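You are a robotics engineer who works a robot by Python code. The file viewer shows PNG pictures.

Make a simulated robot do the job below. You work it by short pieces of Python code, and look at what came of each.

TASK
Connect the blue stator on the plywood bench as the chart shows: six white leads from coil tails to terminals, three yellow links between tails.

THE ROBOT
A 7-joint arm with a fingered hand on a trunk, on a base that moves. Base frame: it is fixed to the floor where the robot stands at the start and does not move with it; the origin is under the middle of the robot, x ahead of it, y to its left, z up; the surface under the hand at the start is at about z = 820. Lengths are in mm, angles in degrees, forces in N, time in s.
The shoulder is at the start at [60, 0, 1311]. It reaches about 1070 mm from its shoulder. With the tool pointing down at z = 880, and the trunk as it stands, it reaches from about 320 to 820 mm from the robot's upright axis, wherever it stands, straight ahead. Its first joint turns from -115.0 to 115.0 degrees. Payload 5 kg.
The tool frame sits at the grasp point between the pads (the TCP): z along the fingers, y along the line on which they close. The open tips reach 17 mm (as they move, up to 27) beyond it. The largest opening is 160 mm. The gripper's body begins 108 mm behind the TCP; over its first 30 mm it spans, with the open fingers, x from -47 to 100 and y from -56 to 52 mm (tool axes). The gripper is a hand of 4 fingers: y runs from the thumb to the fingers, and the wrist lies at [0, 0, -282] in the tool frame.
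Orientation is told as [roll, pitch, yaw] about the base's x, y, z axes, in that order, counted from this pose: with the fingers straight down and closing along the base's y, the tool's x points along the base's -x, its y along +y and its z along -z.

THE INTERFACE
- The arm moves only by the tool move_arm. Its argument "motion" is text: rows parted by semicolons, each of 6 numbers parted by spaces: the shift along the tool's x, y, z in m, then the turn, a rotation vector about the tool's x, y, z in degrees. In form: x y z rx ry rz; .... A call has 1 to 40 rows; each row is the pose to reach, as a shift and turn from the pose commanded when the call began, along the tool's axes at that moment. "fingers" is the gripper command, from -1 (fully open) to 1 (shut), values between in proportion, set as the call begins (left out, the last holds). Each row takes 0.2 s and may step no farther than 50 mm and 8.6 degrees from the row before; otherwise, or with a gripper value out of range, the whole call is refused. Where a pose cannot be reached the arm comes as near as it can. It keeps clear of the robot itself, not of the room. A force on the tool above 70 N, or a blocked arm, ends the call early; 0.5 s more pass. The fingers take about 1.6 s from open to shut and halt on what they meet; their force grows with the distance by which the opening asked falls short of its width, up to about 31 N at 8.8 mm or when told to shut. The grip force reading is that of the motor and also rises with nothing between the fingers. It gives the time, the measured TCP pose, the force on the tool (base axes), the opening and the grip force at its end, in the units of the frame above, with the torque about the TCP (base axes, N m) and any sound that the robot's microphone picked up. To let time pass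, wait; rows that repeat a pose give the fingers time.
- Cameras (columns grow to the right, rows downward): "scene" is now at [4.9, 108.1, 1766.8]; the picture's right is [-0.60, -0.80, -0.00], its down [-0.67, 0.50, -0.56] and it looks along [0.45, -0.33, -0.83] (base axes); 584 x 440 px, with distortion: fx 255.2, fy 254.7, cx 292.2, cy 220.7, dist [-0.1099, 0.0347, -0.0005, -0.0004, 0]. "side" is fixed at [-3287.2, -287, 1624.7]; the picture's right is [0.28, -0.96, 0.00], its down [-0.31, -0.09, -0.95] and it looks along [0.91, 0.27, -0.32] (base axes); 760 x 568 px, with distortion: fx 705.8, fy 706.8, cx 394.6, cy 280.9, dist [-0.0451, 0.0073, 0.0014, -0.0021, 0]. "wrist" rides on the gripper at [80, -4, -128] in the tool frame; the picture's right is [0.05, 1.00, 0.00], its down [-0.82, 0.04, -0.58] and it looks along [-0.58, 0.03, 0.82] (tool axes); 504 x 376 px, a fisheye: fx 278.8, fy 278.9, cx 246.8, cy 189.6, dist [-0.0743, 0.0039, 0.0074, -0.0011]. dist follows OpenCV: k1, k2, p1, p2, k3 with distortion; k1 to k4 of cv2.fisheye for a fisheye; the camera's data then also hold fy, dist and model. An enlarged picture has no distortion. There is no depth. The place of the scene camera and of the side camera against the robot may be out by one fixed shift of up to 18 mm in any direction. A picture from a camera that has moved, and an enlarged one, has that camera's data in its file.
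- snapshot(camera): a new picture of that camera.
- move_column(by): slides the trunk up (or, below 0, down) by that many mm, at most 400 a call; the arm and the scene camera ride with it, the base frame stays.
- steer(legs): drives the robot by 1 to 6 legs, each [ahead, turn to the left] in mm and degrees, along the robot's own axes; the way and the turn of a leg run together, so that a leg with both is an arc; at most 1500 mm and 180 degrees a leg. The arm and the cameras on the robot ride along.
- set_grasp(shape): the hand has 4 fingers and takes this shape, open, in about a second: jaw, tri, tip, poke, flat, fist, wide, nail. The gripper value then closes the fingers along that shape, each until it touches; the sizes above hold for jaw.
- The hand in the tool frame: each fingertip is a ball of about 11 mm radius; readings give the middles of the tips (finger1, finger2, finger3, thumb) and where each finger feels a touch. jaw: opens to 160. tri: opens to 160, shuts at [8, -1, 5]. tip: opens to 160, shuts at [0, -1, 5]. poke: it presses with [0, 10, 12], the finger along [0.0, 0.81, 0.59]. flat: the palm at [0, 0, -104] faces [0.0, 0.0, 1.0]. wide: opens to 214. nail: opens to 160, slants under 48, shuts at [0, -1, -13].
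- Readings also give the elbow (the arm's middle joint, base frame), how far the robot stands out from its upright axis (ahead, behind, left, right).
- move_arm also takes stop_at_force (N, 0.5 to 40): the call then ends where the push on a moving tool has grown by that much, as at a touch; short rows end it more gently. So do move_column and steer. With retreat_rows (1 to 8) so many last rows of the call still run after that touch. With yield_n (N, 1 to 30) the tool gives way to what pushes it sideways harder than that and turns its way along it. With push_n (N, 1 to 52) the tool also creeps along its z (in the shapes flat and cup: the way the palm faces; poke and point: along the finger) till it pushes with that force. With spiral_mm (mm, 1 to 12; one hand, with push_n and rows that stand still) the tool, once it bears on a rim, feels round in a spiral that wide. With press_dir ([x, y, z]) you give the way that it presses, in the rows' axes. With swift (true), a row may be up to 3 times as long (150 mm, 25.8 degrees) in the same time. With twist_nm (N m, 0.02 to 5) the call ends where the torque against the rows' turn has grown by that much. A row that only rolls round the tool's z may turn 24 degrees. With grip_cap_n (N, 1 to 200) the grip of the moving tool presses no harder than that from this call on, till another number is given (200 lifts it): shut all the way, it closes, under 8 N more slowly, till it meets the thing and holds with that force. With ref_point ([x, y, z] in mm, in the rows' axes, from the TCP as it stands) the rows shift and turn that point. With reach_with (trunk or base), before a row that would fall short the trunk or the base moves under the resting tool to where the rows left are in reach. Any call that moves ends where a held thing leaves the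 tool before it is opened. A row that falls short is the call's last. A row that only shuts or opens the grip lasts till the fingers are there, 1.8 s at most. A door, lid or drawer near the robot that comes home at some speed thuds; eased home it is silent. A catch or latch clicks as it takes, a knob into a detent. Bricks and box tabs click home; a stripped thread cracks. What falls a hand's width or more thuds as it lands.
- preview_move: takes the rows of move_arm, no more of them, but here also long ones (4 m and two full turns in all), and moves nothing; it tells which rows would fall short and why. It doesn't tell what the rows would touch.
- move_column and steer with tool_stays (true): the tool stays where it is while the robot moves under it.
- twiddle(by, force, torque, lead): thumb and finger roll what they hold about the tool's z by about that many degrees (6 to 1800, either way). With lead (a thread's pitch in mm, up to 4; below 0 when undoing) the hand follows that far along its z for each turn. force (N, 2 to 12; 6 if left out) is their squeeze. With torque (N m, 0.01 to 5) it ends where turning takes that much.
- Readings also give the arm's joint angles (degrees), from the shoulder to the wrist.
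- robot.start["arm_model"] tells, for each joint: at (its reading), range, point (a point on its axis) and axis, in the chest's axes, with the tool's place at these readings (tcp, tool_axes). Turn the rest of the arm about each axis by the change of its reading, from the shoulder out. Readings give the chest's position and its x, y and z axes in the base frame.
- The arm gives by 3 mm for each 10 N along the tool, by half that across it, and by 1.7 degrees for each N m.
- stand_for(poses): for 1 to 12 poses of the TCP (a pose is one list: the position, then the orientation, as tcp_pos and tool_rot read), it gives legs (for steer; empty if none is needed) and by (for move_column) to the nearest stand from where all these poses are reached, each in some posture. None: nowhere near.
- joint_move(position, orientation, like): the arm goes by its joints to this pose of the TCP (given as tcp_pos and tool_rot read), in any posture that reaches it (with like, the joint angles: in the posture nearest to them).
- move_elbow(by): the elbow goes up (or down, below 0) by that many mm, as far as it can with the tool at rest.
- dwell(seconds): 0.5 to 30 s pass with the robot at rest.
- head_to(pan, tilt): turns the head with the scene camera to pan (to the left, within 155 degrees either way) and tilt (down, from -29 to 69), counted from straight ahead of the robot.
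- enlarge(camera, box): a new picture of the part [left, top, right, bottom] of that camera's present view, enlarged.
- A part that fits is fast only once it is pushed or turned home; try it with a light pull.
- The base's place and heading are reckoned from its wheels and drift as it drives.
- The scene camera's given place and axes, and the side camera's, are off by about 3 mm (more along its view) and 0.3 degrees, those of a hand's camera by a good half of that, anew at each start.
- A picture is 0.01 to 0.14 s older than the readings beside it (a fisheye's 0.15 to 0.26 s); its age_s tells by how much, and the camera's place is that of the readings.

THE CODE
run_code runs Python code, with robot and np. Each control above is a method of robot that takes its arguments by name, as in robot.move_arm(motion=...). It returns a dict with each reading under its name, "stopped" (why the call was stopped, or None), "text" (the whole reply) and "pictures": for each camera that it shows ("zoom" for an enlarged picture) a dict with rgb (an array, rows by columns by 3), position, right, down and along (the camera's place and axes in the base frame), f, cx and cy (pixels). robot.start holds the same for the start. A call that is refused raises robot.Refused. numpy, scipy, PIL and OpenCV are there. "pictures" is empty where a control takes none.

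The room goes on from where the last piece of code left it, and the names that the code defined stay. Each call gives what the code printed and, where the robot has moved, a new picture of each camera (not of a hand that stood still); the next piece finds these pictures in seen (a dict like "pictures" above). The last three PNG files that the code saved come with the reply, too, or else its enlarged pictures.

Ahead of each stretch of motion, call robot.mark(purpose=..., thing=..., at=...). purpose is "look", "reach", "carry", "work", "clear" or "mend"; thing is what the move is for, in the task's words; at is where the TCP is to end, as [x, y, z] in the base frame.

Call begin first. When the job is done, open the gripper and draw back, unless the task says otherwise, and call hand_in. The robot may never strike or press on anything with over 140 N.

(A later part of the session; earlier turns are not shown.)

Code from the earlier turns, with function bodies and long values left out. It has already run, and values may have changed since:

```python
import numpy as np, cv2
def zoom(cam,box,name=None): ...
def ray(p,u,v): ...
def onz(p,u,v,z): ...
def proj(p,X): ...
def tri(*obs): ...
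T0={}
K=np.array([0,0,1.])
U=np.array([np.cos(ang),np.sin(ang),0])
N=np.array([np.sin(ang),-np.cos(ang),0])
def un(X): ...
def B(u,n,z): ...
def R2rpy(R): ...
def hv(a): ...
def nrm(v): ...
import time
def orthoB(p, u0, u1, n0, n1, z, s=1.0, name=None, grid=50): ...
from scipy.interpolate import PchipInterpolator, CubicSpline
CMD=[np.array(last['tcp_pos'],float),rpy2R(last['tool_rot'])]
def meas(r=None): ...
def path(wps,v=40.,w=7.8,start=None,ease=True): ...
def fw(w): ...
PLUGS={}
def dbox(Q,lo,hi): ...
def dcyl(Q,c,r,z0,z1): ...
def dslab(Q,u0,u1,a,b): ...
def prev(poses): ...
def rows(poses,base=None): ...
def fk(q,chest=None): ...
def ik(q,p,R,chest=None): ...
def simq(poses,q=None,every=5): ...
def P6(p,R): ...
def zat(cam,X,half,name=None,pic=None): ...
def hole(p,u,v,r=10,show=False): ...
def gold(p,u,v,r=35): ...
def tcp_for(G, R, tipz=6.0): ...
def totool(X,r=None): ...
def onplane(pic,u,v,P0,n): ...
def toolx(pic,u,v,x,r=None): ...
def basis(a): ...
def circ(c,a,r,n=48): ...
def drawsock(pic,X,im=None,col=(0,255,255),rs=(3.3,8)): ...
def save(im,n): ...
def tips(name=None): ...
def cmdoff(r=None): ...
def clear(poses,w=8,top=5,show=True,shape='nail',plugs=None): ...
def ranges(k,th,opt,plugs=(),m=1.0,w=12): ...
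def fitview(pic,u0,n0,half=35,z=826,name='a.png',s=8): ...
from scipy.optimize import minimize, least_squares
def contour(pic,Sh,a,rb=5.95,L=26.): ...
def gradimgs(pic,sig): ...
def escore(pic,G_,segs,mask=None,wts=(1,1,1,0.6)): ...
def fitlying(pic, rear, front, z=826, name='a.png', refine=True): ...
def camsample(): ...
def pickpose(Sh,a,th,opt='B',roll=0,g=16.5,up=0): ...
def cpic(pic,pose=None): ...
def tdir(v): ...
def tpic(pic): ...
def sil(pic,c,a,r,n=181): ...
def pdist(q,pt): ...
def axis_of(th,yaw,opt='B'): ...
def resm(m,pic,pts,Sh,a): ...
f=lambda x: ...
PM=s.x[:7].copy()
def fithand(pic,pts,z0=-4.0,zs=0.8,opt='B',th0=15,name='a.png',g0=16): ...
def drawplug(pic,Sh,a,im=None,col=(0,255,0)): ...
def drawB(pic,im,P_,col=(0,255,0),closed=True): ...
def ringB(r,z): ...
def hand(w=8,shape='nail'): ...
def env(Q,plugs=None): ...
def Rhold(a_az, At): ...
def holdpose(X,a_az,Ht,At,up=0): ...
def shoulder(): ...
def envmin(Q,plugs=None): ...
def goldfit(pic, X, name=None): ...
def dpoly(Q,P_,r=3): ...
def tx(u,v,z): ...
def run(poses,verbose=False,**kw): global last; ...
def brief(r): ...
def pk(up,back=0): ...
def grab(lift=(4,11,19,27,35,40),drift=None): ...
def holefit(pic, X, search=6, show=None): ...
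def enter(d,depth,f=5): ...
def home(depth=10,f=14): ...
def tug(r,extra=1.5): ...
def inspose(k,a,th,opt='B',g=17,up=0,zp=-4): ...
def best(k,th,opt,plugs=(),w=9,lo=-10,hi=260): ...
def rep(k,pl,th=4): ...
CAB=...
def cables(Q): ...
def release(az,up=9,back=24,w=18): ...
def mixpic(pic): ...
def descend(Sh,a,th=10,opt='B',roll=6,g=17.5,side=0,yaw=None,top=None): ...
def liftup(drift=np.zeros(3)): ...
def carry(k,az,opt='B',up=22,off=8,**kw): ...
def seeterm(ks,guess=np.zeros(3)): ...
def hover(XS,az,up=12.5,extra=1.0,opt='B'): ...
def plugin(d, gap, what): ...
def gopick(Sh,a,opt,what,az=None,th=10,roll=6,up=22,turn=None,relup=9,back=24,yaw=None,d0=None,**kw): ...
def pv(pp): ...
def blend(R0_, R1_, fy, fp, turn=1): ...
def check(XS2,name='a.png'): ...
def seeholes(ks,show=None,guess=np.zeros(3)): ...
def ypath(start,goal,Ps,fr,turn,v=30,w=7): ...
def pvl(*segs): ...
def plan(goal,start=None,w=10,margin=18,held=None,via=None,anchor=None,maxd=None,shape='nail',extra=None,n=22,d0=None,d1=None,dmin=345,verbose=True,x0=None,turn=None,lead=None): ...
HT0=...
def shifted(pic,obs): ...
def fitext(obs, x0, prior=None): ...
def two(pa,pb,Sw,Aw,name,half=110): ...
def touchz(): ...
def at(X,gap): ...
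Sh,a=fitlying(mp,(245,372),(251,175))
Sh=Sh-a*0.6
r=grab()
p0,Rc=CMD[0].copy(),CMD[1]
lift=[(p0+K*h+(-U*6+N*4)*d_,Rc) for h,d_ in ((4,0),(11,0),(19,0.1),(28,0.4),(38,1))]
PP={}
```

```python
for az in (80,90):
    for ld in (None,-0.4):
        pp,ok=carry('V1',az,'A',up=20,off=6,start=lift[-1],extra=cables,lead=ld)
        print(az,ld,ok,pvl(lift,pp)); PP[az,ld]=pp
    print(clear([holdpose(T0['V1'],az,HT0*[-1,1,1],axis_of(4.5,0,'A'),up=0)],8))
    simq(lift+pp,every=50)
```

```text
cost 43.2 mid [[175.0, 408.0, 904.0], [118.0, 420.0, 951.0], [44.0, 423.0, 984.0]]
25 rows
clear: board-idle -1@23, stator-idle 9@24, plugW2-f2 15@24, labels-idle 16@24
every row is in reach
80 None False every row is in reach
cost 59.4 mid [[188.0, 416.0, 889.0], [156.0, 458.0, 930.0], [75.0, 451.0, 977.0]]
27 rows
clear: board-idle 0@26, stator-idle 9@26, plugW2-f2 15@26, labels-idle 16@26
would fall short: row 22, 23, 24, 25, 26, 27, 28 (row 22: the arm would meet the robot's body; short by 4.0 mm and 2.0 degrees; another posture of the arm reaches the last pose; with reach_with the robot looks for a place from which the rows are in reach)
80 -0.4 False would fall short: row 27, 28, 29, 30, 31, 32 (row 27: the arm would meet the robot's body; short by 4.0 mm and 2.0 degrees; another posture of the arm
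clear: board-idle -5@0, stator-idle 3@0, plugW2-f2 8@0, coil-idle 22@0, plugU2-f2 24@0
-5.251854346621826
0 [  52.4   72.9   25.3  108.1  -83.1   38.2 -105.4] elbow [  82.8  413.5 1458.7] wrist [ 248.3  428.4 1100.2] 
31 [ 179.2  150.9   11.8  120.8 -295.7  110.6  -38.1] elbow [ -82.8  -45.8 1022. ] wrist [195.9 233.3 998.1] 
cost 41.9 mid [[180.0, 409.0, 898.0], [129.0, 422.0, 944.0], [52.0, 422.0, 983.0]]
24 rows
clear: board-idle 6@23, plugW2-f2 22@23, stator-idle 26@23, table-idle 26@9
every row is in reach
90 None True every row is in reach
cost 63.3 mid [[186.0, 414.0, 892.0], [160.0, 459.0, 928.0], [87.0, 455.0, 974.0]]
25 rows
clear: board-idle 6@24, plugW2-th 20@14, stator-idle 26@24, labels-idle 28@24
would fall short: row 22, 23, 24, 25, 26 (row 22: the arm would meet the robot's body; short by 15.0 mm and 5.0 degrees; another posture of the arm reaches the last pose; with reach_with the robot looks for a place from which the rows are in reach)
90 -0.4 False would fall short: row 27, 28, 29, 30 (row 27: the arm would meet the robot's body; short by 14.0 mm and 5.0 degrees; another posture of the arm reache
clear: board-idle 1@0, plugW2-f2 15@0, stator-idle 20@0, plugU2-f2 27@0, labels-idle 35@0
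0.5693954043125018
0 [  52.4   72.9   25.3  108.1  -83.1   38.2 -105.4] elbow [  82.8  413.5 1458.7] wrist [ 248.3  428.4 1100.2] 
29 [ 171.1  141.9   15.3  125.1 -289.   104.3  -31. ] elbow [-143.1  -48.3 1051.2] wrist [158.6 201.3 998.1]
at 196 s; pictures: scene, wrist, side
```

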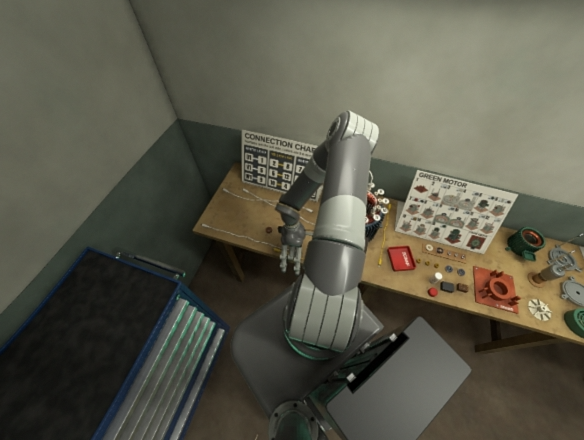

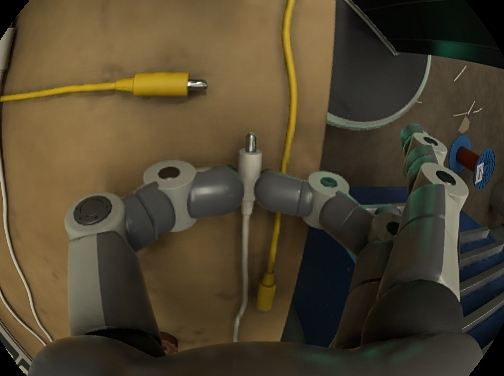

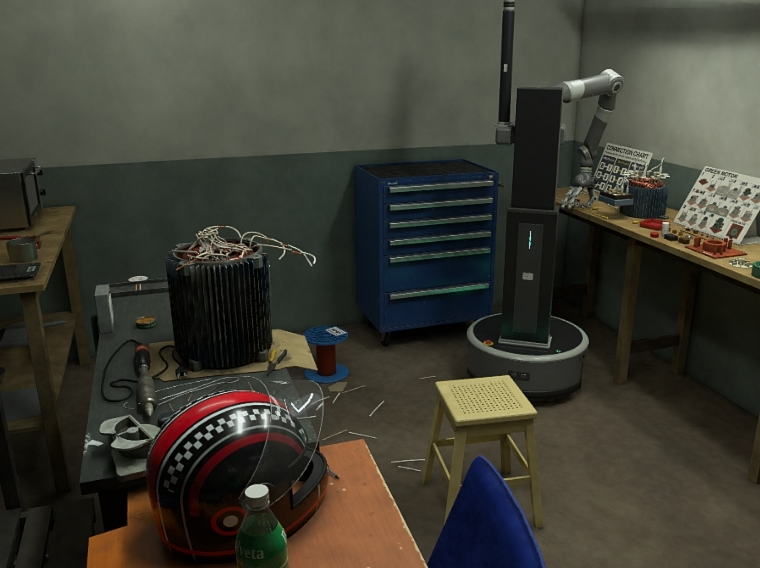

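```python
for az in (97,):
    for ld in (None,0.3):
        pp,ok=carry('V1',az,'A',up=20,off=6,start=lift[-1],extra=cables,lead=ld)
        print(az,ld,ok,pvl(lift,pp)); PP[az,ld]=pp
    for th in (0,2,4.5): print(clear([holdpose(T0['V1'],az,HT0*[-1,1,1],axis_of(th,0,'A'),up=0)],8))
print(robot.preview_move(motion=rows((lift+PP[97,None])[-40:]))['text'])
```

```text
cost 41.6 mid [[180.0, 408.0, 894.0], [130.0, 419.0, 941.0], [54.0, 418.0, 984.0]]
24 rows
clear: board-idle 12@23, table-idle 21@9, plugW2-f2 28@23, plugU2-f2 37@23
every row is in reach
97 None True every row is in reach
cost 63.0 mid [[192.0, 415.0, 883.0], [176.0, 452.0, 911.0], [97.0, 445.0, 964.0]]
24 rows
clear: board-idle 12@23, plugW2-f2 28@23, plugU2-f2 37@23, stator-idle 38@23
every row is in reach
97 0.3 True every row is in reach
clear: board-th 4@0, plugW2-f2 21@0, plugU2-f2 30@0, stator-idle 31@0, table-cam 44@0
3.7999999999999545
clear: board-th 4@0, plugW2-f2 21@0, plugU2-f2 30@0, stator-idle 31@0, labels-idle 44@0
4.354711319414605
clear: board-th 5@0, plugW2-f2 20@0, plugU2-f2 29@0, stator-idle 32@0, labels-idle 42@0
5.01709069112087
every row is in reach
fingertips at the last pose, as now bent (base frame): [[345.0, -343.0, 945.0], [260.0, -341.0, 976.0], [344.0, -348.0, 1005.0], [232.0, -341.0, 976.0]]
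at 196 s; pictures: scene, wrist, side
```

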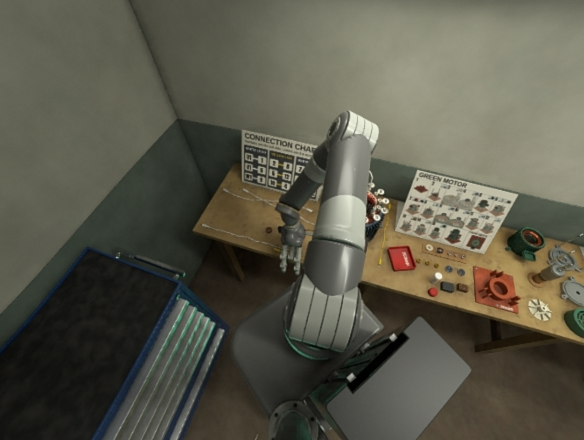

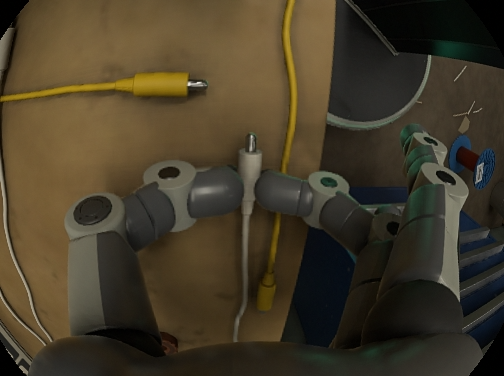

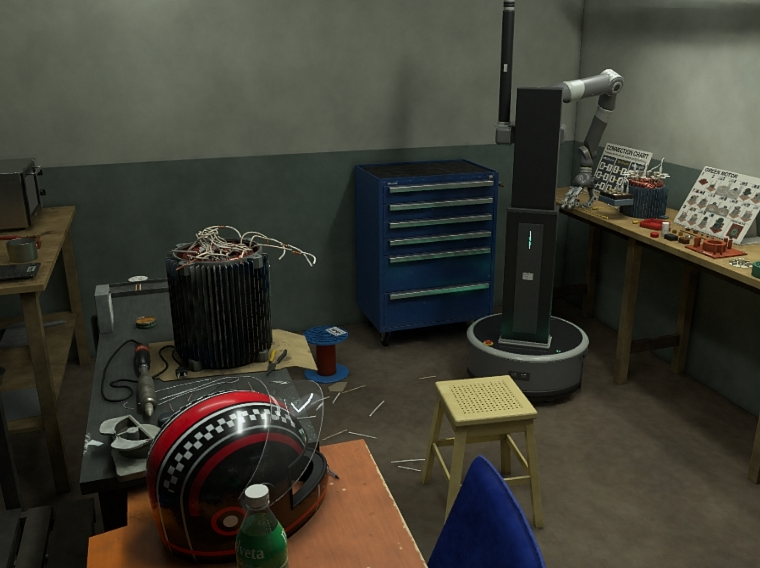

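```python
AZ=97
pp,ok=carry('V1',AZ,'A',up=27,off=12,start=lift[-1],extra=cables)
print(pvl(lift,pp))
if ok:
    robot.mark(purpose='carry',thing='white lead to terminal V1',at=[float(x) for x in pp[-1][0]])
    r=run(lift)
    if r['width']>1.5 and r['grip_force']>4:
        r=run(pp,fingers=1,grip_cap_n=20); time.sleep(0.4)
        zp=zoom('wrist',[210,126,304,220],'a.png')
        hp=zat('scene',T0['V1'],40,'b.png'); sp=zat('side',T0['V1'],40,'c.png')
```

```text
cost 41.0 mid [[180.0, 410.0, 898.0], [131.0, 423.0, 944.0], [52.0, 420.0, 983.0]]
24 rows
clear: board-idle 17@22, table-idle 26@9, plugW2-idle 32@23, labels-idle 43@23
every row is in reach
every row is in reach
t 197.7 un [198.  399.3 857.3] err [ 0.   0.6 -0.8] rot [0.  0.1 0.2] F [0.2, 0.3, -0.2] w 6.5 g 7.7 elbow [  75.  406. 1492.] q [  54.   68.   27.  111.  -80.   40. -109.] 
    ['touch: [-, [3.0, 7.2, -5.1], -, [2.8, -4.6, -6.3]]']
t 203.0 un [ -0.6 426.  982.6] err [-0.5  0.6 -0.4] rot [ 0.1 -0.  -0.1] F [-1.1, 0.7, -0.1] w 4.0 g 20.0 elbow [ 329.  300. 1327.] q [   8.   92.   -8.  129. -144.  110.   96.] 
    ['touch: [-, [3.5, 6.7, -3.5], -, [4.7, -3.9, -2.4]]']
at 204 s; pictures: scene, wrist, side, a.png, b.png, c.png
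```

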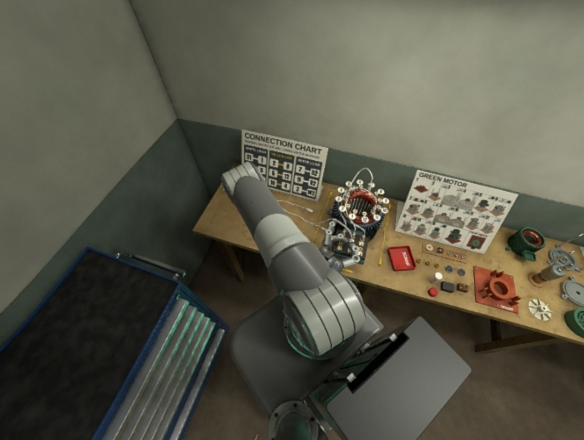

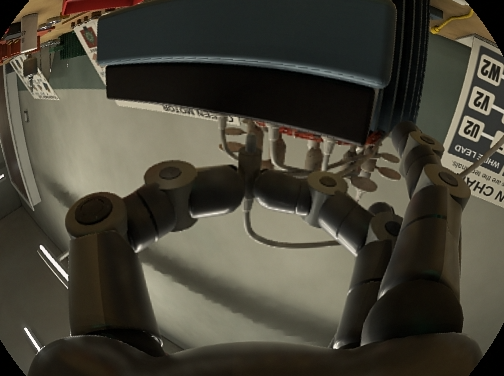

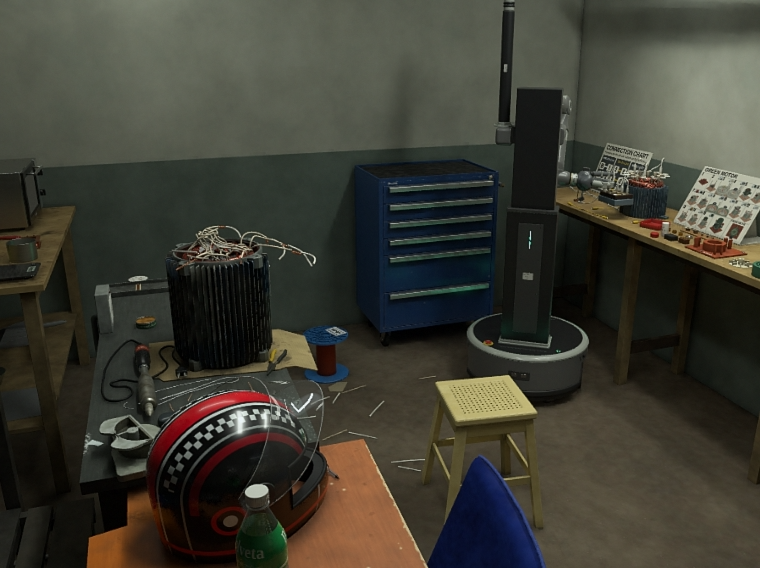

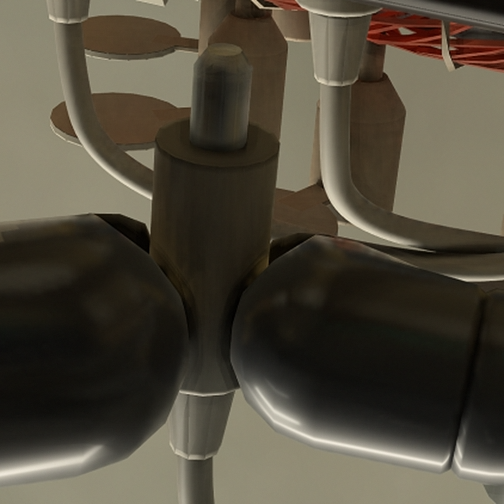

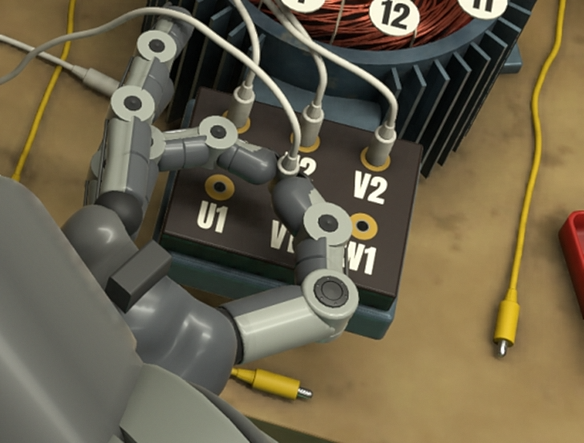

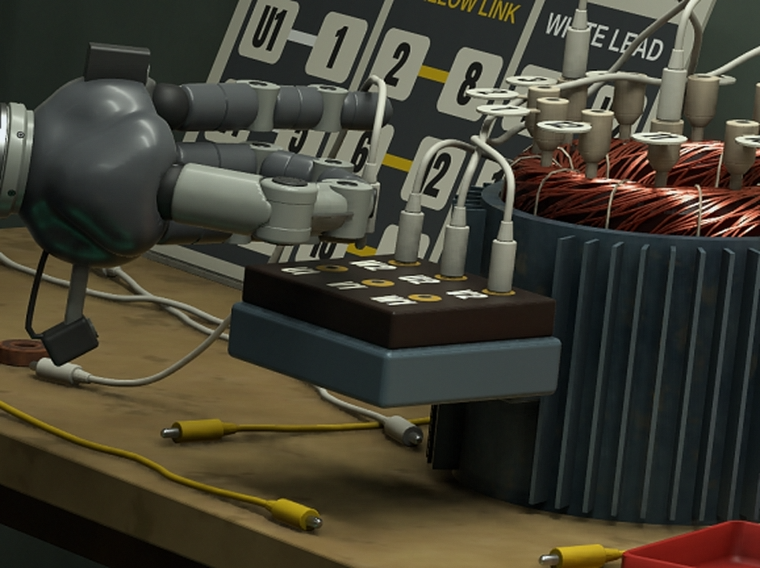

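```python
print(PM, HT0)
zp=zoom('wrist',[210,126,294,210]); im=np.clip((zp['rgb']/255.)**0.6*255,0,255).astype(np.uint8); save(im,'a.png')
```

```text
[ 6.  25.8  5.9 36.6  2.7  7.   2.6] [-17.5  -2.3  -3.3]
at 204 s; pictures: a.png
```

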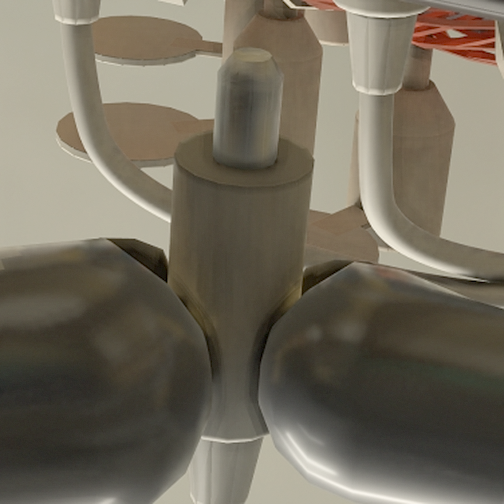

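```python
pts=dict(front=[(174,158),(314,163),(244,186),(200,136),(294,143),(195,178),(292,181)],rear=[(205,437),(235,441),(260,437)],cone=[(218,511),(199,507),(239,507)],tip=[(221,62),(277,66)])
print(touchz())
Ht,At=fithand(zp,pts,z0=touchz()-0.2,zs=0.7,opt='A',th0=4,g0=17.5)
Sw=CMD[0]+CMD[1]@Ht; Aw=CMD[1]@At; print(un(Sw),un(Aw))
hp=zat('scene',T0['V1'],24,'b.png'); sp=zat('side',T0['V1']+K*15,22,'c.png')
for nm_,p_ in (('head',hp),('side',sp)):
    print(nm_,{k:proj(p_,T0[k])[0].round(0).tolist() for k in ['U1','V1','W1','U2','V2','W2']},'tip',proj(p_,Sw+9.5*Aw),'cone',proj(p_,Sw-36.6*Aw))
```

```text
-2.95
g 15.4 y 0.7 z -2.4 tilt 2.5 yaw 0.4 rms 0.9 pin [22.4  0.9 -1.4]
[  2.  423.3 967.7] [ 0. -0. -1.]
head {'U1': [172.0, 189.0], 'V1': [291.0, 221.0], 'W1': [411.0, 254.0], 'U2': [315.0, 109.0], 'V2': [433.0, 140.0], 'W2': [199.0, 77.0]} tip [[274.  207.1]] cone [[305.2 135.3]]
side {'U1': [302.0, 315.0], 'V1': [377.0, 339.0], 'W1': [453.0, 363.0], 'U2': [495.0, 329.0], 'V2': [573.0, 353.0], 'W2': [419.0, 306.0]} tip [[347.2 275.7]] cone [[366.8 133.2]]
at 204 s; pictures: a.png, b.png, c.png
```

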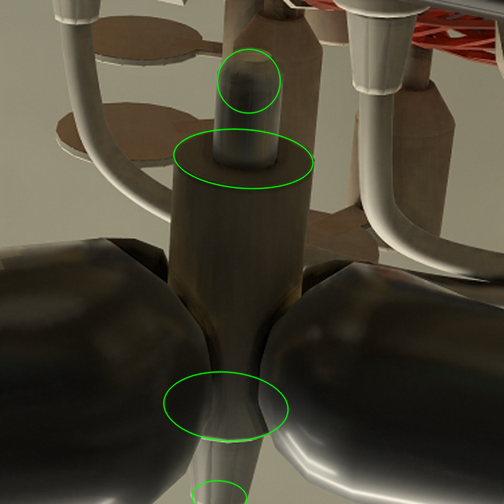

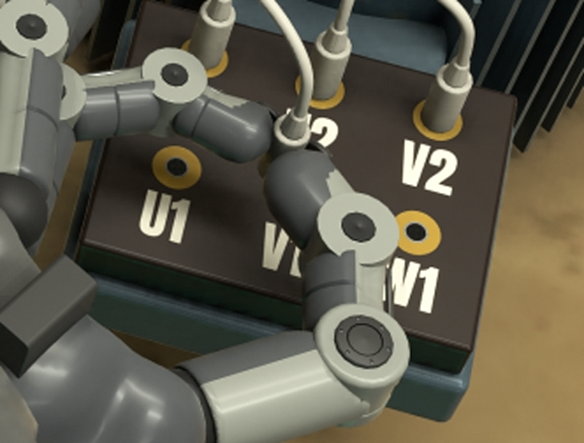

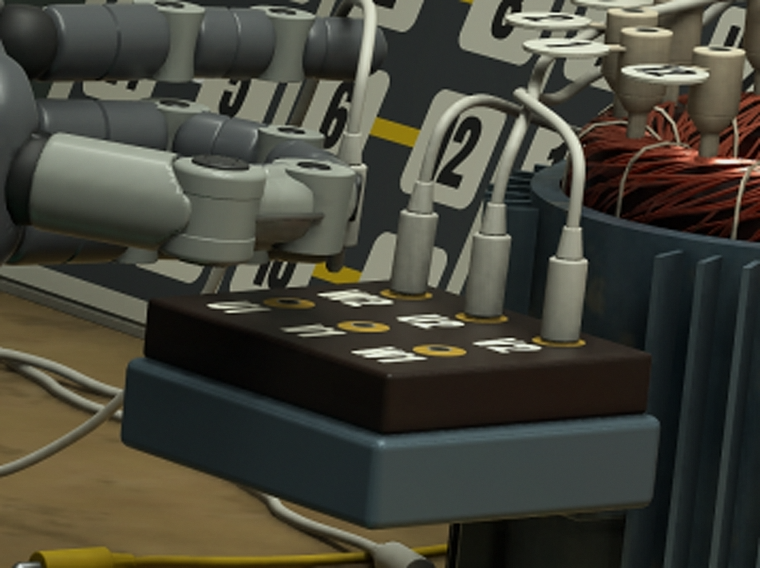

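```python
oh=[(T0['U1'],gold(hp,176,167,32)),(T0['W1'],(415.5,232.5))]
os_=[(T0['U1'],gold(sp,289,302,28)),(T0['V1'],gold(sp,364,326,28)),(T0['W1'],gold(sp,440,350,28))]
print([o[1] for o in oh],[o[1] for o in os_])
hs_=shifted(hp,oh); ss_=shifted(sp,os_)
ims=two(hs_,ss_,Sw,Aw,'a.png')
print(proj(hs_,[Sw-25.8*Aw,Sw-36.6*Aw]),proj(ss_,[Sw+9.5*Aw,Sw-25.8*Aw,Sw-36.6*Aw]))
```

```text
[(np.float64(176.53652392947103), np.float64(166.61272040302268)), (415.5, 232.5)] [(np.float64(288.48899755501225), np.float64(302.11002444987776)), (np.float64(364.0834764685675), np.float64(325.87427001030574)), (np.float64(440.1332644628099), np.float64(349.8732782369146))]
shift [  4.3 -21.8] spread [0.2 0.2]
shift [-12.9 -12.8] spread [0.3 0.1]
[[302.  130.8]
 [309.5 113.4]] [[334.3 262.9]
 [349.3 153.9]
 [353.9 120.4]]
at 204 s; pictures: a.png
```

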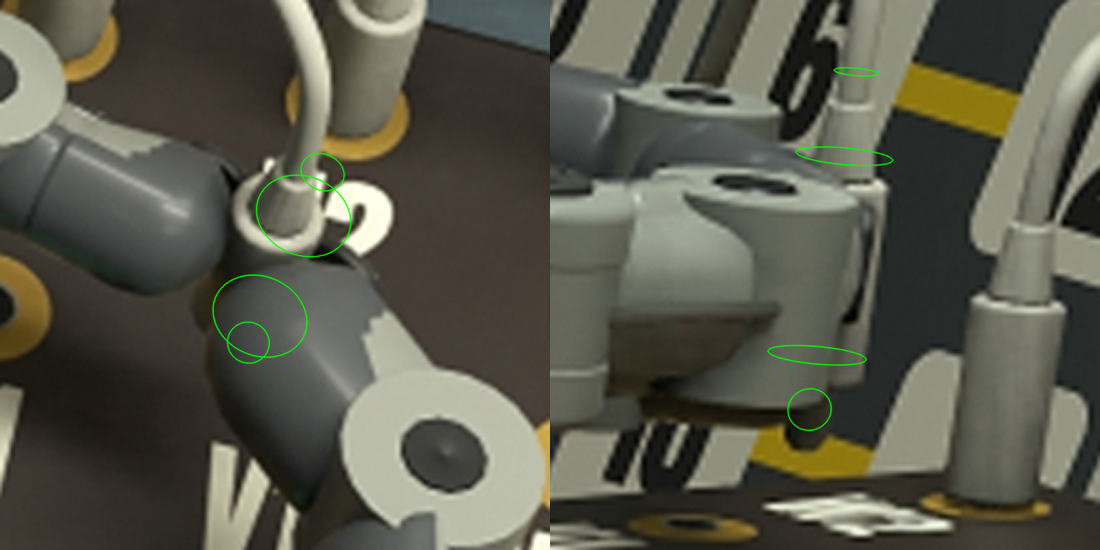

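```python
obs=[(ims[0],-25.8,(278,213)),(ims[0],-36.6,(299,180)),(ims[1],7,(806-550,431)),(ims[1],-36.6,(852-550,104)),(ims[1],-25.8,(840-550,186))]
Se,Ae=fitext(obs,Sw); print(un(Se),un(Ae),'offset of true from CMD',un(Se+7*Ae-Sw-7*Aw), np.degrees(np.arccos(Ae@Aw)))
ims=two(hs_,ss_,Se,Ae,'a.png')
```

```text
res [ 0.7  2.   0.7 -3.7  0.2  3.5 -1.5 -1.6 -0.6 -0.9  4.4]
[  5.6 425.7 963.4] [ 0.1  0.  -1. ] offset of true from CMD [ 3.8  2.7 -4.3] 2.795047361495104
at 204 s; pictures: a.png
```

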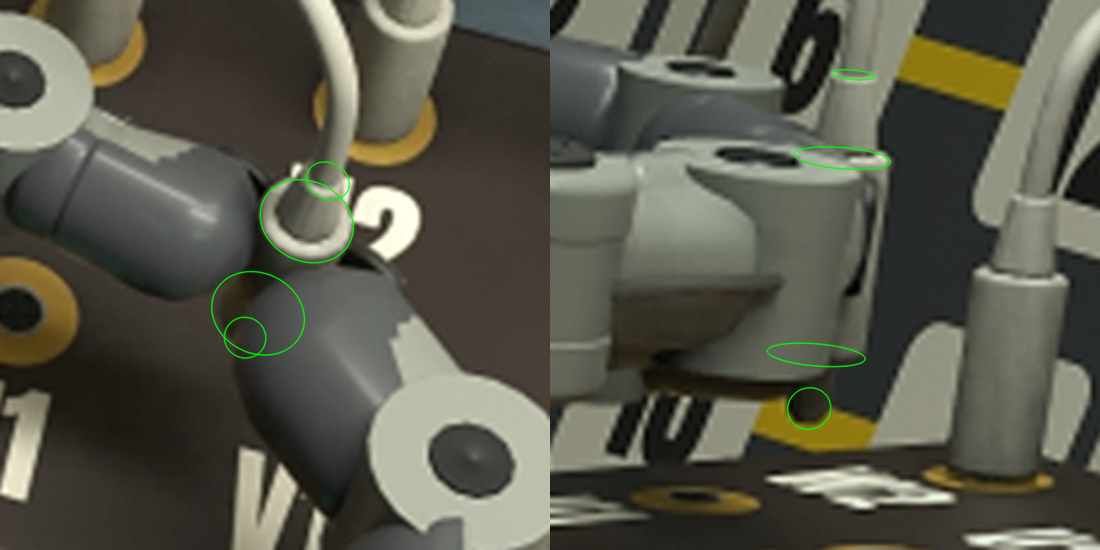

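```python
def fitt(obs,Sw,Aw):
    s=least_squares(lambda x:np.concatenate([(proj(p_,Sw+x+Aw*s_)[0]-q)*w_ for p_,s_,q,w_ in obs]),np.zeros(3)); print('res',s.fun.round(1),'offset',un(s.x)); return s.x
obs=[(ims[0],-25.8,(306,222),1),(ims[1],7,(807-550,406),1),(ims[1],-36.6,(852-550,78),1),(ims[1],-25.8,(841-550,159),0.7)]
off=fitt(obs,Sw,Aw)
XS=T0['V1']-off
robot.mark(purpose='carry',thing='white lead to terminal V1',at=[float(x) for x in holdpose(XS,AZ,Ht,At,up=0)[0]])
print(clear([holdpose(T0['V1'],AZ,Ht,At,up=0)],4))
r=hover(XS,AZ,up=12.5,extra=0.5,opt='A')
hp=zat('scene',T0['V1'],24); sp=zat('side',T0['V1']+K*15,22)
hs_=shifted(hp,oh); ss_=shifted(sp,os_)
Sw=CMD[0]+CMD[1]@Ht; Aw=CMD[1]@At
ims=two(hs_,ss_,Sw+off,Aw,'a.png'); save(np.hstack([drawsock(c,T0['V1'],drawplug(c,Sw+off,Aw)) for c in ims]),'a.png'); save(np.hstack([c['rgb'] for c in ims]),'b.png')
```

```text
res [ 0.3 -0.4 -0.8  4.6  0.4 -3.8 -0.  -0.8] offset [ 2.6  1.5 -4.4]
clear: board-th 3@0, plugW2-f2 24@0, plugU2-f2 32@0, stator-idle 33@0, labels-idle 47@0
2.755811528097297
t 205.5 un [-10.4 432.7 970.9] err [-0.4  1.4 -0.1] rot [ 0.3  0.1 -0.2] F [0.1, 0.3, -0.1] w 4.0 g 20.3 elbow [ 327.  300. 1307.] q [   8.   95.   -9.  126. -144.  110.   96.] 
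    ['touch: [-, [4.0, 6.6, -3.0], -, [3.8, -5.1, -3.6]]']
shift [  4.3 -21.7] spread [0.2 0.2]
shift [-12.9 -12.8] spread [0.3 0.1]
at 206 s; pictures: scene, wrist, side, a.png, b.png
```

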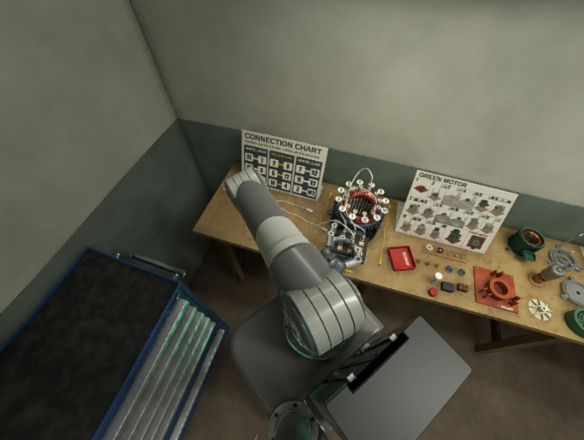

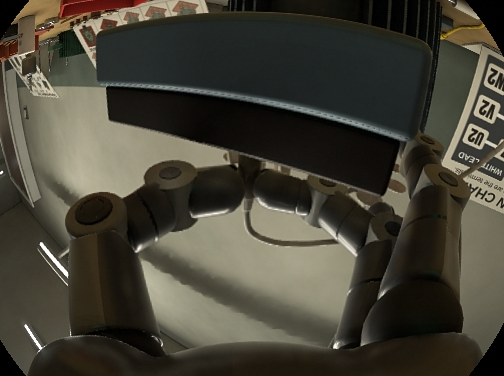

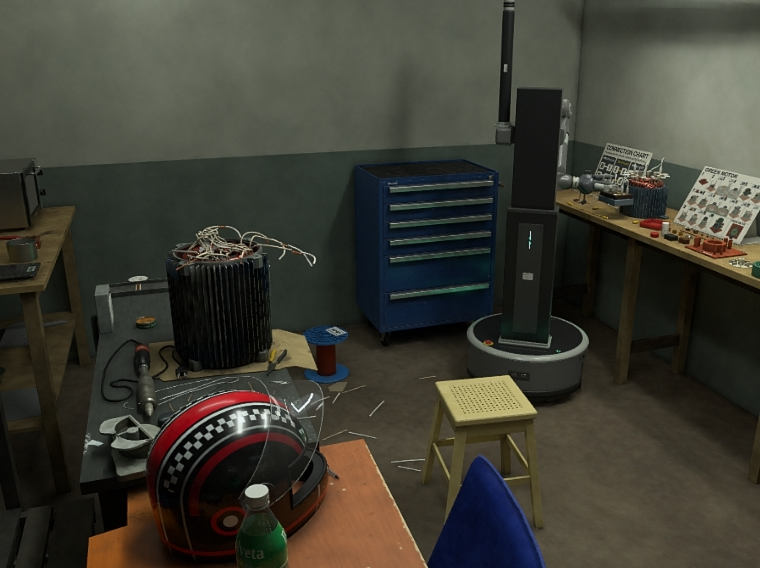

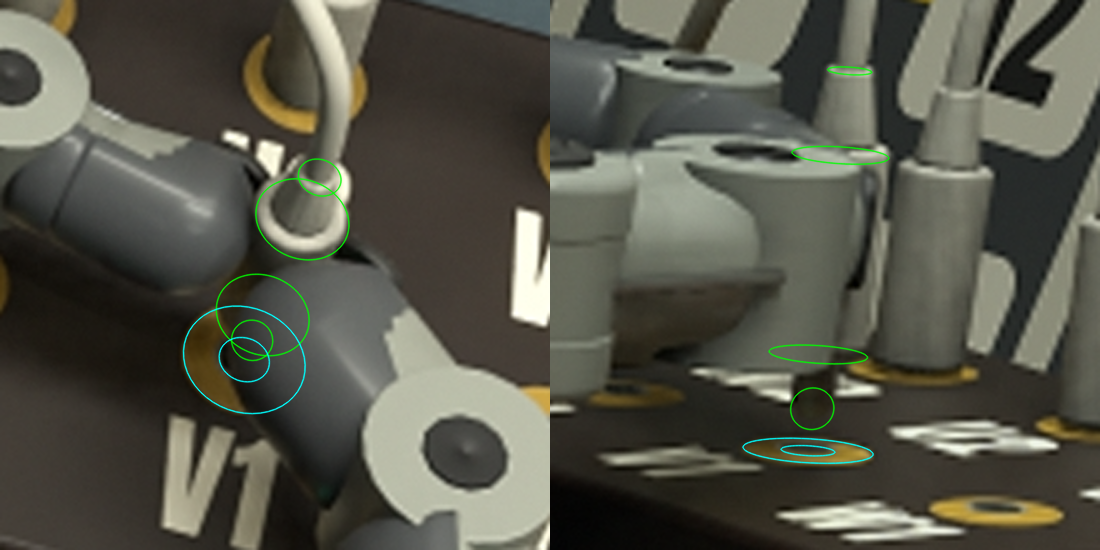

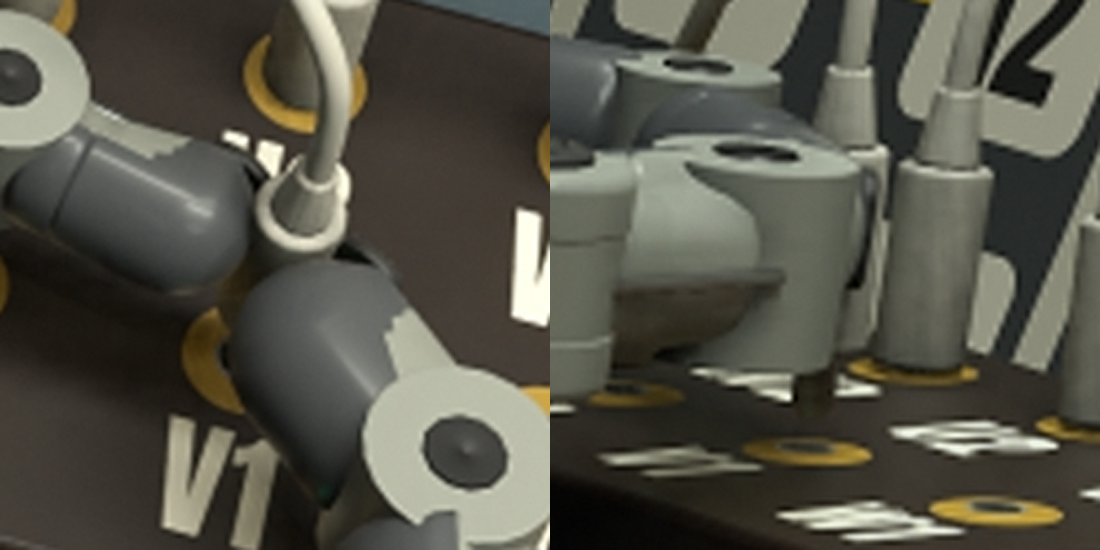

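```python
pin=Sw+7*Aw; d=(XS-pin); gap=-d[2]; d=d*[1,1,0]-N*0.2; print(un(d),gap)
r,ok=plugin(d,gap,'white lead into terminal V1'); print(ok)
sp=zat('side',T0['V1']+K*15,22,'a.png'); z1=zoom('scene',[230,170,370,275],'b.png'); z3=zoom('side',[560,150,660,225],'c.png')
```

```text
[-0.  -0.2 -0. ] 5.5
t 207.9 un [-10.8 432.7 962.5] err [-0.8  1.6 -0. ] rot [ 0.2  0.  -0. ] F [0.6, 0.2, 0.2] w 3.3 g 19.5 elbow [ 326.  300. 1300.] q [   8.   96.   -9.  125. -144.  110.   96.] STOP stopped in row 9: the force on the tool changed by as much as was aske
    ['touch: [-, [2.2, 6.8, -4.3], -, [2.6, -4.0, -3.4]]']
went [-0.  -0.2 -8.5]
pin in by about 5.7
t 209.6 un [-10.3 432.7 958.9] err [-0.3  1.6  4.6] rot [-0.1 -0.2 -0.1] F [1.6, -2.2, 8.5] w 3.2 g 20.3 elbow [ 321.  297. 1297.] q [   8.   97.   -9.  124. -144.  110.   95.] 
    ['touch: [-, [3.7, 6.3, -4.2], -, [2.0, -3.6, -5.3]]', 'heard: snap']
went [ 0.   0.  -8.2]
t 210.5 un [-10.2 432.8 959.4] err [-0.3  1.7  0.6] rot [ 0.3  0.  -0.1] F [1.8, -1.5, -6.4] w 3.2 g 19.8 elbow [ 325.  297. 1295.] q [   8.   96.   -9.  124. -144.  110.   96.] 
    ['mean force: [0.42, -1.31, -5.29]', 'touch: [-, [2.9, 6.9, -4.2], -, [2.7, -4.1, -4.9]]']
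True
at 211 s; pictures: scene, wrist, side, a.png, b.png, c.png
```

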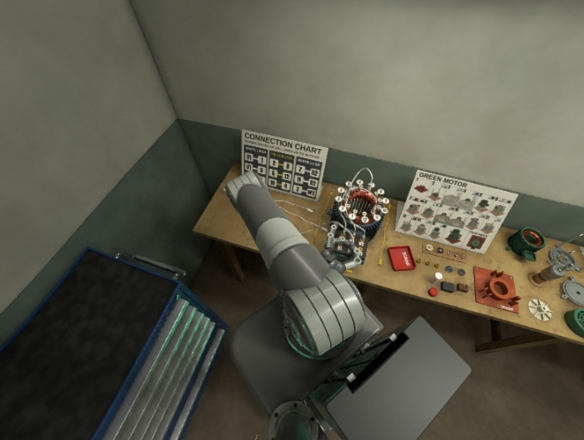

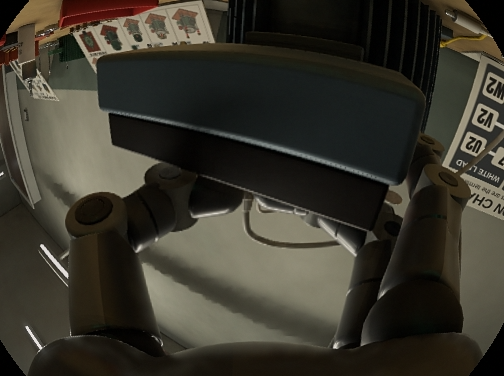

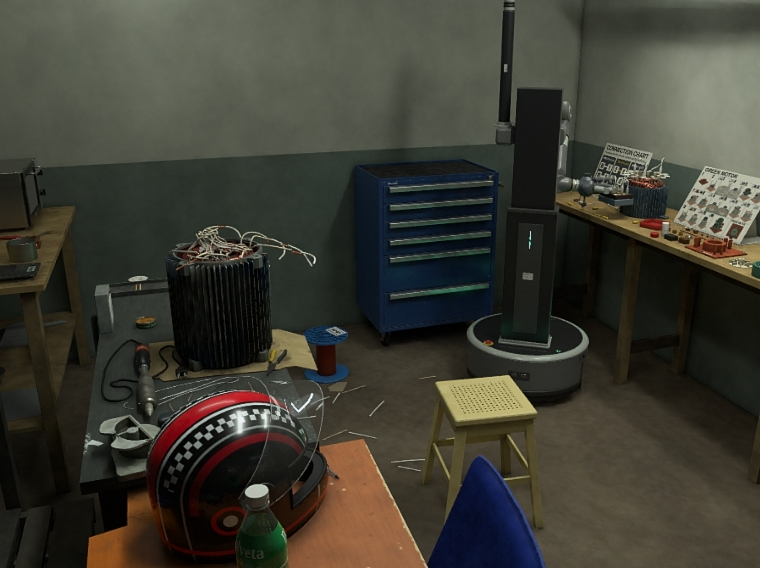

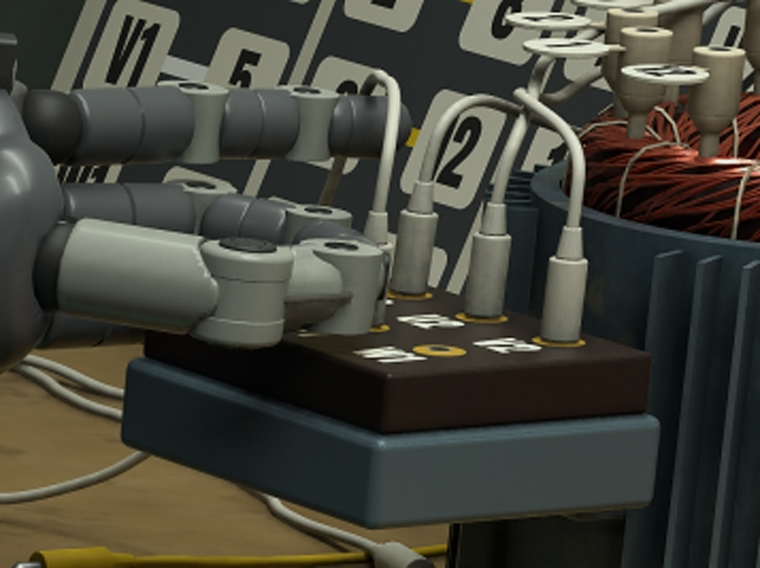

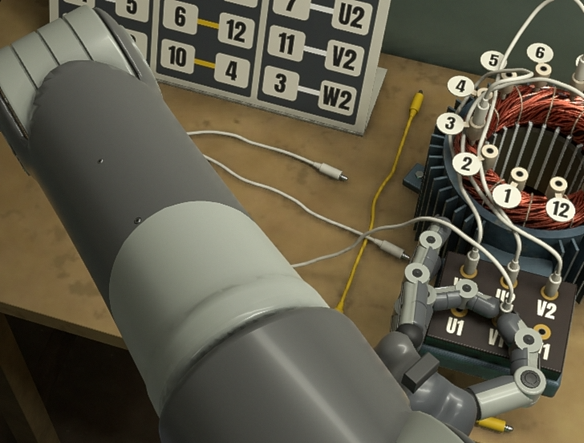

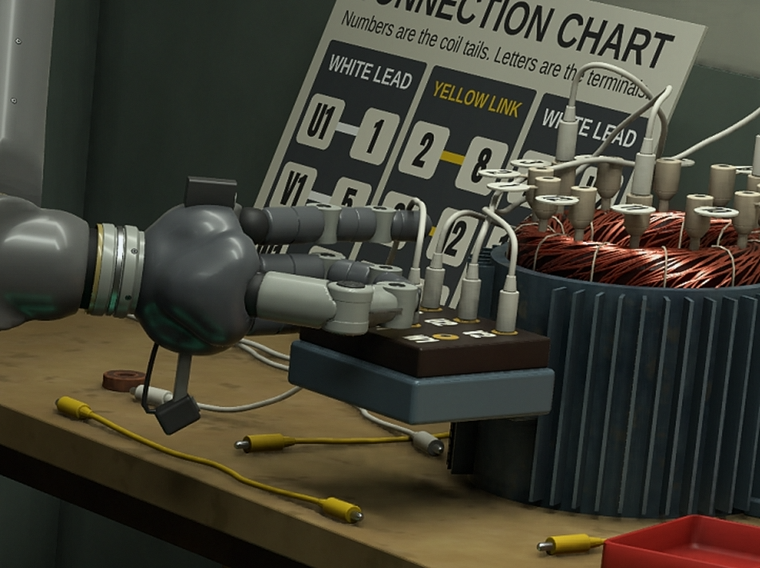

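```python
PLUGS['V1']=1
sc_=shifted(sp,os_); SSH=(sc_['cx']-sp['cx'])/sp['f'],(sc_['cy']-sp['cy'])/sp['f']
hs2=shifted(hp,oh); HSH=(hs2['cx']-hp['cx'])/hp['f'],(hs2['cy']-hp['cy'])/hp['f']
def cal(p_,S_):
    q=dict(p_); q['cx']=p_['cx']+S_[0]*p_['f']; q['cy']=p_['cy']+S_[1]*p_['f']; return q
z3c=cal(z3,SSH)
print([un(onz(z3c,*q,826)) for q in [(131,391),(139,393),(166,401)]], un(onz(z3c,123,376,830)))
Xc=T0[4]+K*25
h4=cal(zat('scene',Xc,26,'a.png'),HSH); s4=cal(zat('side',Xc,24,'b.png'),SSH)
for p_ in (h4,s4): print({k:proj(p_,T0[k])[0].round().tolist() for k in range(1,9)})
```

```text
shift [-12.9 -12.8] spread [0.3 0.1]
shift [  4.3 -21.7] spread [0.2 0.2]
[array([324.6, 445.1, 826. ]), array([317. , 446.8, 826. ]), array([287.9, 450.3, 826. ])] [354.5 457.1 830. ]
{1: [381.0, 472.0], 2: [301.0, 410.0], 3: [267.0, 331.0], 4: [287.0, 256.0], 5: [352.0, 206.0], 6: [444.0, 190.0], 7: [542.0, 212.0], 8: [622.0, 269.0]}
{1: [231.0, 397.0], 2: [216.0, 377.0], 3: [263.0, 362.0], 4: [357.0, 356.0], 5: [476.0, 360.0], 6: [587.0, 373.0], 7: [664.0, 391.0], 8: [683.0, 411.0]}
at 211 s; pictures: a.png, b.png
```

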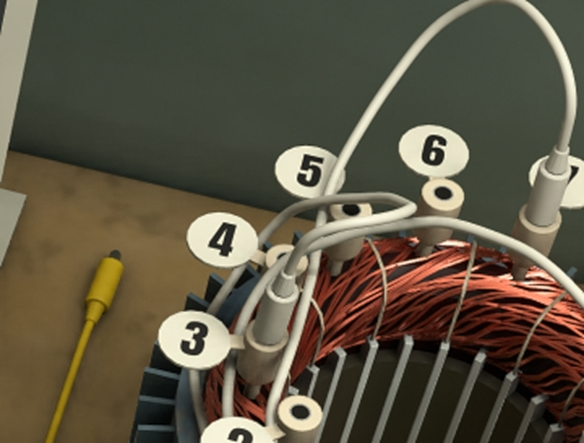

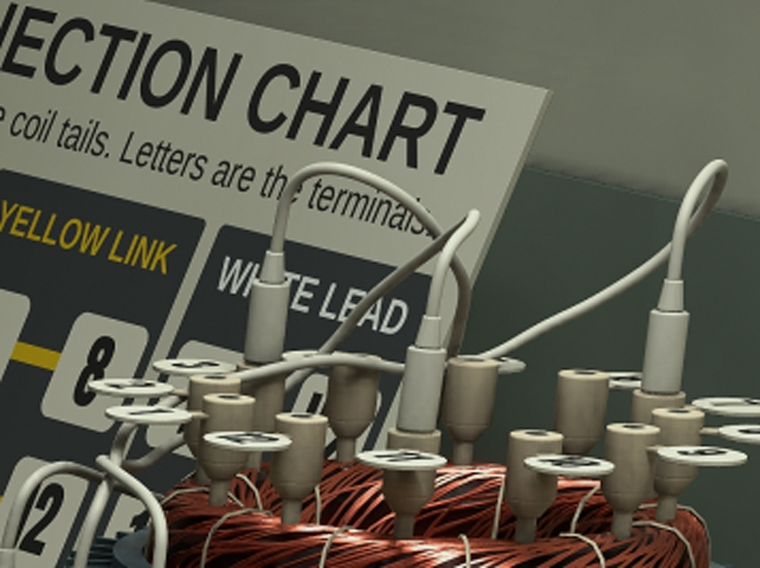

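```python
def dens(P,step=3):
    P=np.array(P,float); s=np.r_[0,np.cumsum(np.linalg.norm(np.diff(P,axis=0),axis=1))]; return CubicSpline(s,P)(np.arange(0,s[-1],step))
def curve3(pa,A_,pb,B_,out=12):
    A_=dens(A_);B_=dens(B_); ra=[ray(pa,*q) for q in A_]; rb=[ray(pb,*q) for q in B_]
    oa,ob=ra[0][0],rb[0][0]; da=np.array([nrm(r_[1]) for r_ in ra]); db=np.array([nrm(r_[1]) for r_ in rb])
    cr=np.cross(da[:,None],db[None]); D=np.abs(cr@(ob-oa))/np.linalg.norm(cr,axis=2); Cc=D**2+0.3
    n_,m_=D.shape; T=np.full((n_,m_),1e9); T[0,0]=0; bk=np.zeros((n_,m_),int)
    for i in range(n_):
        for j in range(m_):
            if i or j:
                c=[T[i-1,j-1] if i and j else 1e9,T[i-1,j]+0.3 if i else 1e9,T[i,j-1]+0.3 if j else 1e9]; bk[i,j]=np.argmin(c); T[i,j]=min(c)+Cc[i,j]
    e=[(T[n_-1,j]/(n_+j),n_-1,j) for j in range(m_)]+[(T[i,m_-1]/(i+m_),i,m_-1) for i in range(n_)]
    _,i,j=min([x for x in e if x[1]>n_*0.5 and x[2]>m_*0.5]); P=[]
    while i or j:
        P.append(np.r_[un(tri((pa,*A_[i]),(pb,*B_[j]))[0]),D[i,j]]); b=bk[i,j]; i-=int(b!=2); j-=int(b!=1)
    P=np.array(P[::-1]); s=np.r_[0,np.cumsum(np.linalg.norm(np.diff(P[:,:3],axis=0),axis=1))]
    return P[np.searchsorted(s,np.linspace(0,s[-1]-1e-6,out))]
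c3=curve3(h4,[(287,272),(297,250),(320,233),(360,225),(395,217),(412,207),(390,199),(350,195),(310,202),(275,225),(245,265)],s4,[(275,250),(282,205),(300,172),(330,166),(370,177),(410,205),(445,243),(463,285),(458,330),(445,360)])
c11=curve3(h4,[(584,300),(540,260),(480,232),(420,221),(360,226),(310,240),(275,265),(245,305),(230,360),(228,410)][::-1],s4,[(432,315),(440,260),(460,228),(474,214),(440,240),(390,280),(345,325),(310,365),(285,385),(240,400)][::-1])
c7=curve3(h4,[(560,150),(572,90),(555,30),(510,0),(460,10),(400,70),(350,160),(322,220),(310,275),(295,345),(275,420)],s4,[(675,280),(682,210),(705,170),(722,162),(715,195),(680,240),(620,280),(540,325),(490,352),(400,368),(340,358),(280,368),(235,378)],out=16)
print(c3);print(c11);print(c7); print({k:un(T0[k]).round(1).tolist() for k in (3,4,5,6)})
```

```text
[[  63.5  591.  1062.6    0.8]
 [  61.3  590.2 1076.9    0.4]
 [  53.4  589.4 1088.8    0.3]
 [  40.5  593.6 1092.4    0.4]
 [  32.   603.1 1088.9    0.1]
 [  28.1  614.5 1081.     0.3]
 [  27.5  625.8 1071.4    0.1]
 [  29.9  635.9 1061.4    0.2]
 [  35.2  644.5 1051.8    0.1]
 [  43.9  652.3 1042.1    0.1]
 [  52.6  657.9 1032.6    0.1]
 [  61.5  661.4 1022.7    0.5]]
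[[  67.3  577.2 1008.    18.7]
 [  75.6  592.9 1010.5    0.7]
 [  75.4  609.5 1014.3    0.1]
 [  69.7  619.5 1026.5    0.2]
 [  60.6  623.7 1040.5    0.4]
 [  47.4  624.6 1052.7    0.3]
 [  34.   623.7 1062.     0.1]
 [  19.2  620.9 1070.8    0. ]
 [   5.   615.6 1077.6    0.3]
 [  -9.7  607.9 1083.     0.3]
 [ -23.5  598.3 1086.2    0. ]
 [ -34.6  586.9 1085.7    2.8]]
[[ -20.7  681.5 1060.4    0.6]
 [ -19.1  682.6 1078.7    0.1]
 [ -13.4  692.  1092.5    0.4]
 [  -2.9  707.5 1094.6    0.1]
 [   9.   720.4 1088.4    0.4]
 [  21.7  727.5 1077.5    0.3]
 [  33.2  726.4 1063.1    0.4]
 [  41.6  714.6 1051.     0. ]
 [  46.8  699.1 1041.     0.3]
 [  50.8  683.5 1031.7    0.4]
 [  54.7  666.  1023.4    0. ]
 [  55.9  647.2 1021.1    0.3]
 [  55.4  629.1 1024.2    0.3]
 [  54.5  610.6 1027.     0.1]
 [  53.9  592.  1025.1    0.2]
 [  53.5  573.5 1022.5    0.6]]
{3: [64.7, 592.2, 1024.8], 4: [65.1, 629.5, 1024.8], 5: [46.7, 661.9, 1024.8], 6: [14.6, 680.8, 1024.8]}
at 211 s; pictures: none, as the robot has not moved
```

```python
CAB['3']=[tuple(x[:3]) for x in c3]+[(85,640,1005),(98,600,1000),(85,540,1000),(50,490,1000),(35,476,975)]
CAB['11']=[tuple(x[:3]) for x in c11[1:]]+[(-55,563,1075),(-56,561,1060)]
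CAB['7']=[tuple(x[:3]) for x in c7]+[(35,535,1015),(5,495,1005),(-5,476,975)]
CAB['V1']=[(-5,431,975),(5,440,1003),(45,460,1000),(90,470,975),(130,475,925),(170,472,860),(220,462,826),(265,455,822)]
Sh=B(321,451,826); a=hv(43)
zp=gopick(Sh,a,'A','far plug of the V1 lead',az=AZ,th=9,roll=6,relup=10,back=36)
```

```text
cost 35.5 mid [[58.0, 399.0, 964.0], [161.0, 420.0, 934.0], [262.0, 444.0, 892.0]]
16 rows
clear: board-th 18@4, table-th 23@15, plugV1-f2 32@0, plugW2-f2 58@0
every row is in reach
t 212.2 un [  8.3 399.8 970.5] err [1.3 0.4 1.7] rot [ 0.3  0.  -0.1] F [-0.4, -1.2, -0.2] w 18.6 g 0.0 elbow [ 340.  281. 1302.] q [   5.   95.   -5.  127. -140.  112.   96.] 
t 216.1 un [305.8 456.3 845.7] err [1.2 1.1 2. ] rot [ 0.2 -0.1 -0.1] F [-0.3, 0.3, 0.6] w 18.6 g 0.0 elbow [   3.  417. 1427.] q [  65.   78.   40.  109. -114.   36.   87.]
at 216 s; pictures: scene, wrist, side, a.png
```

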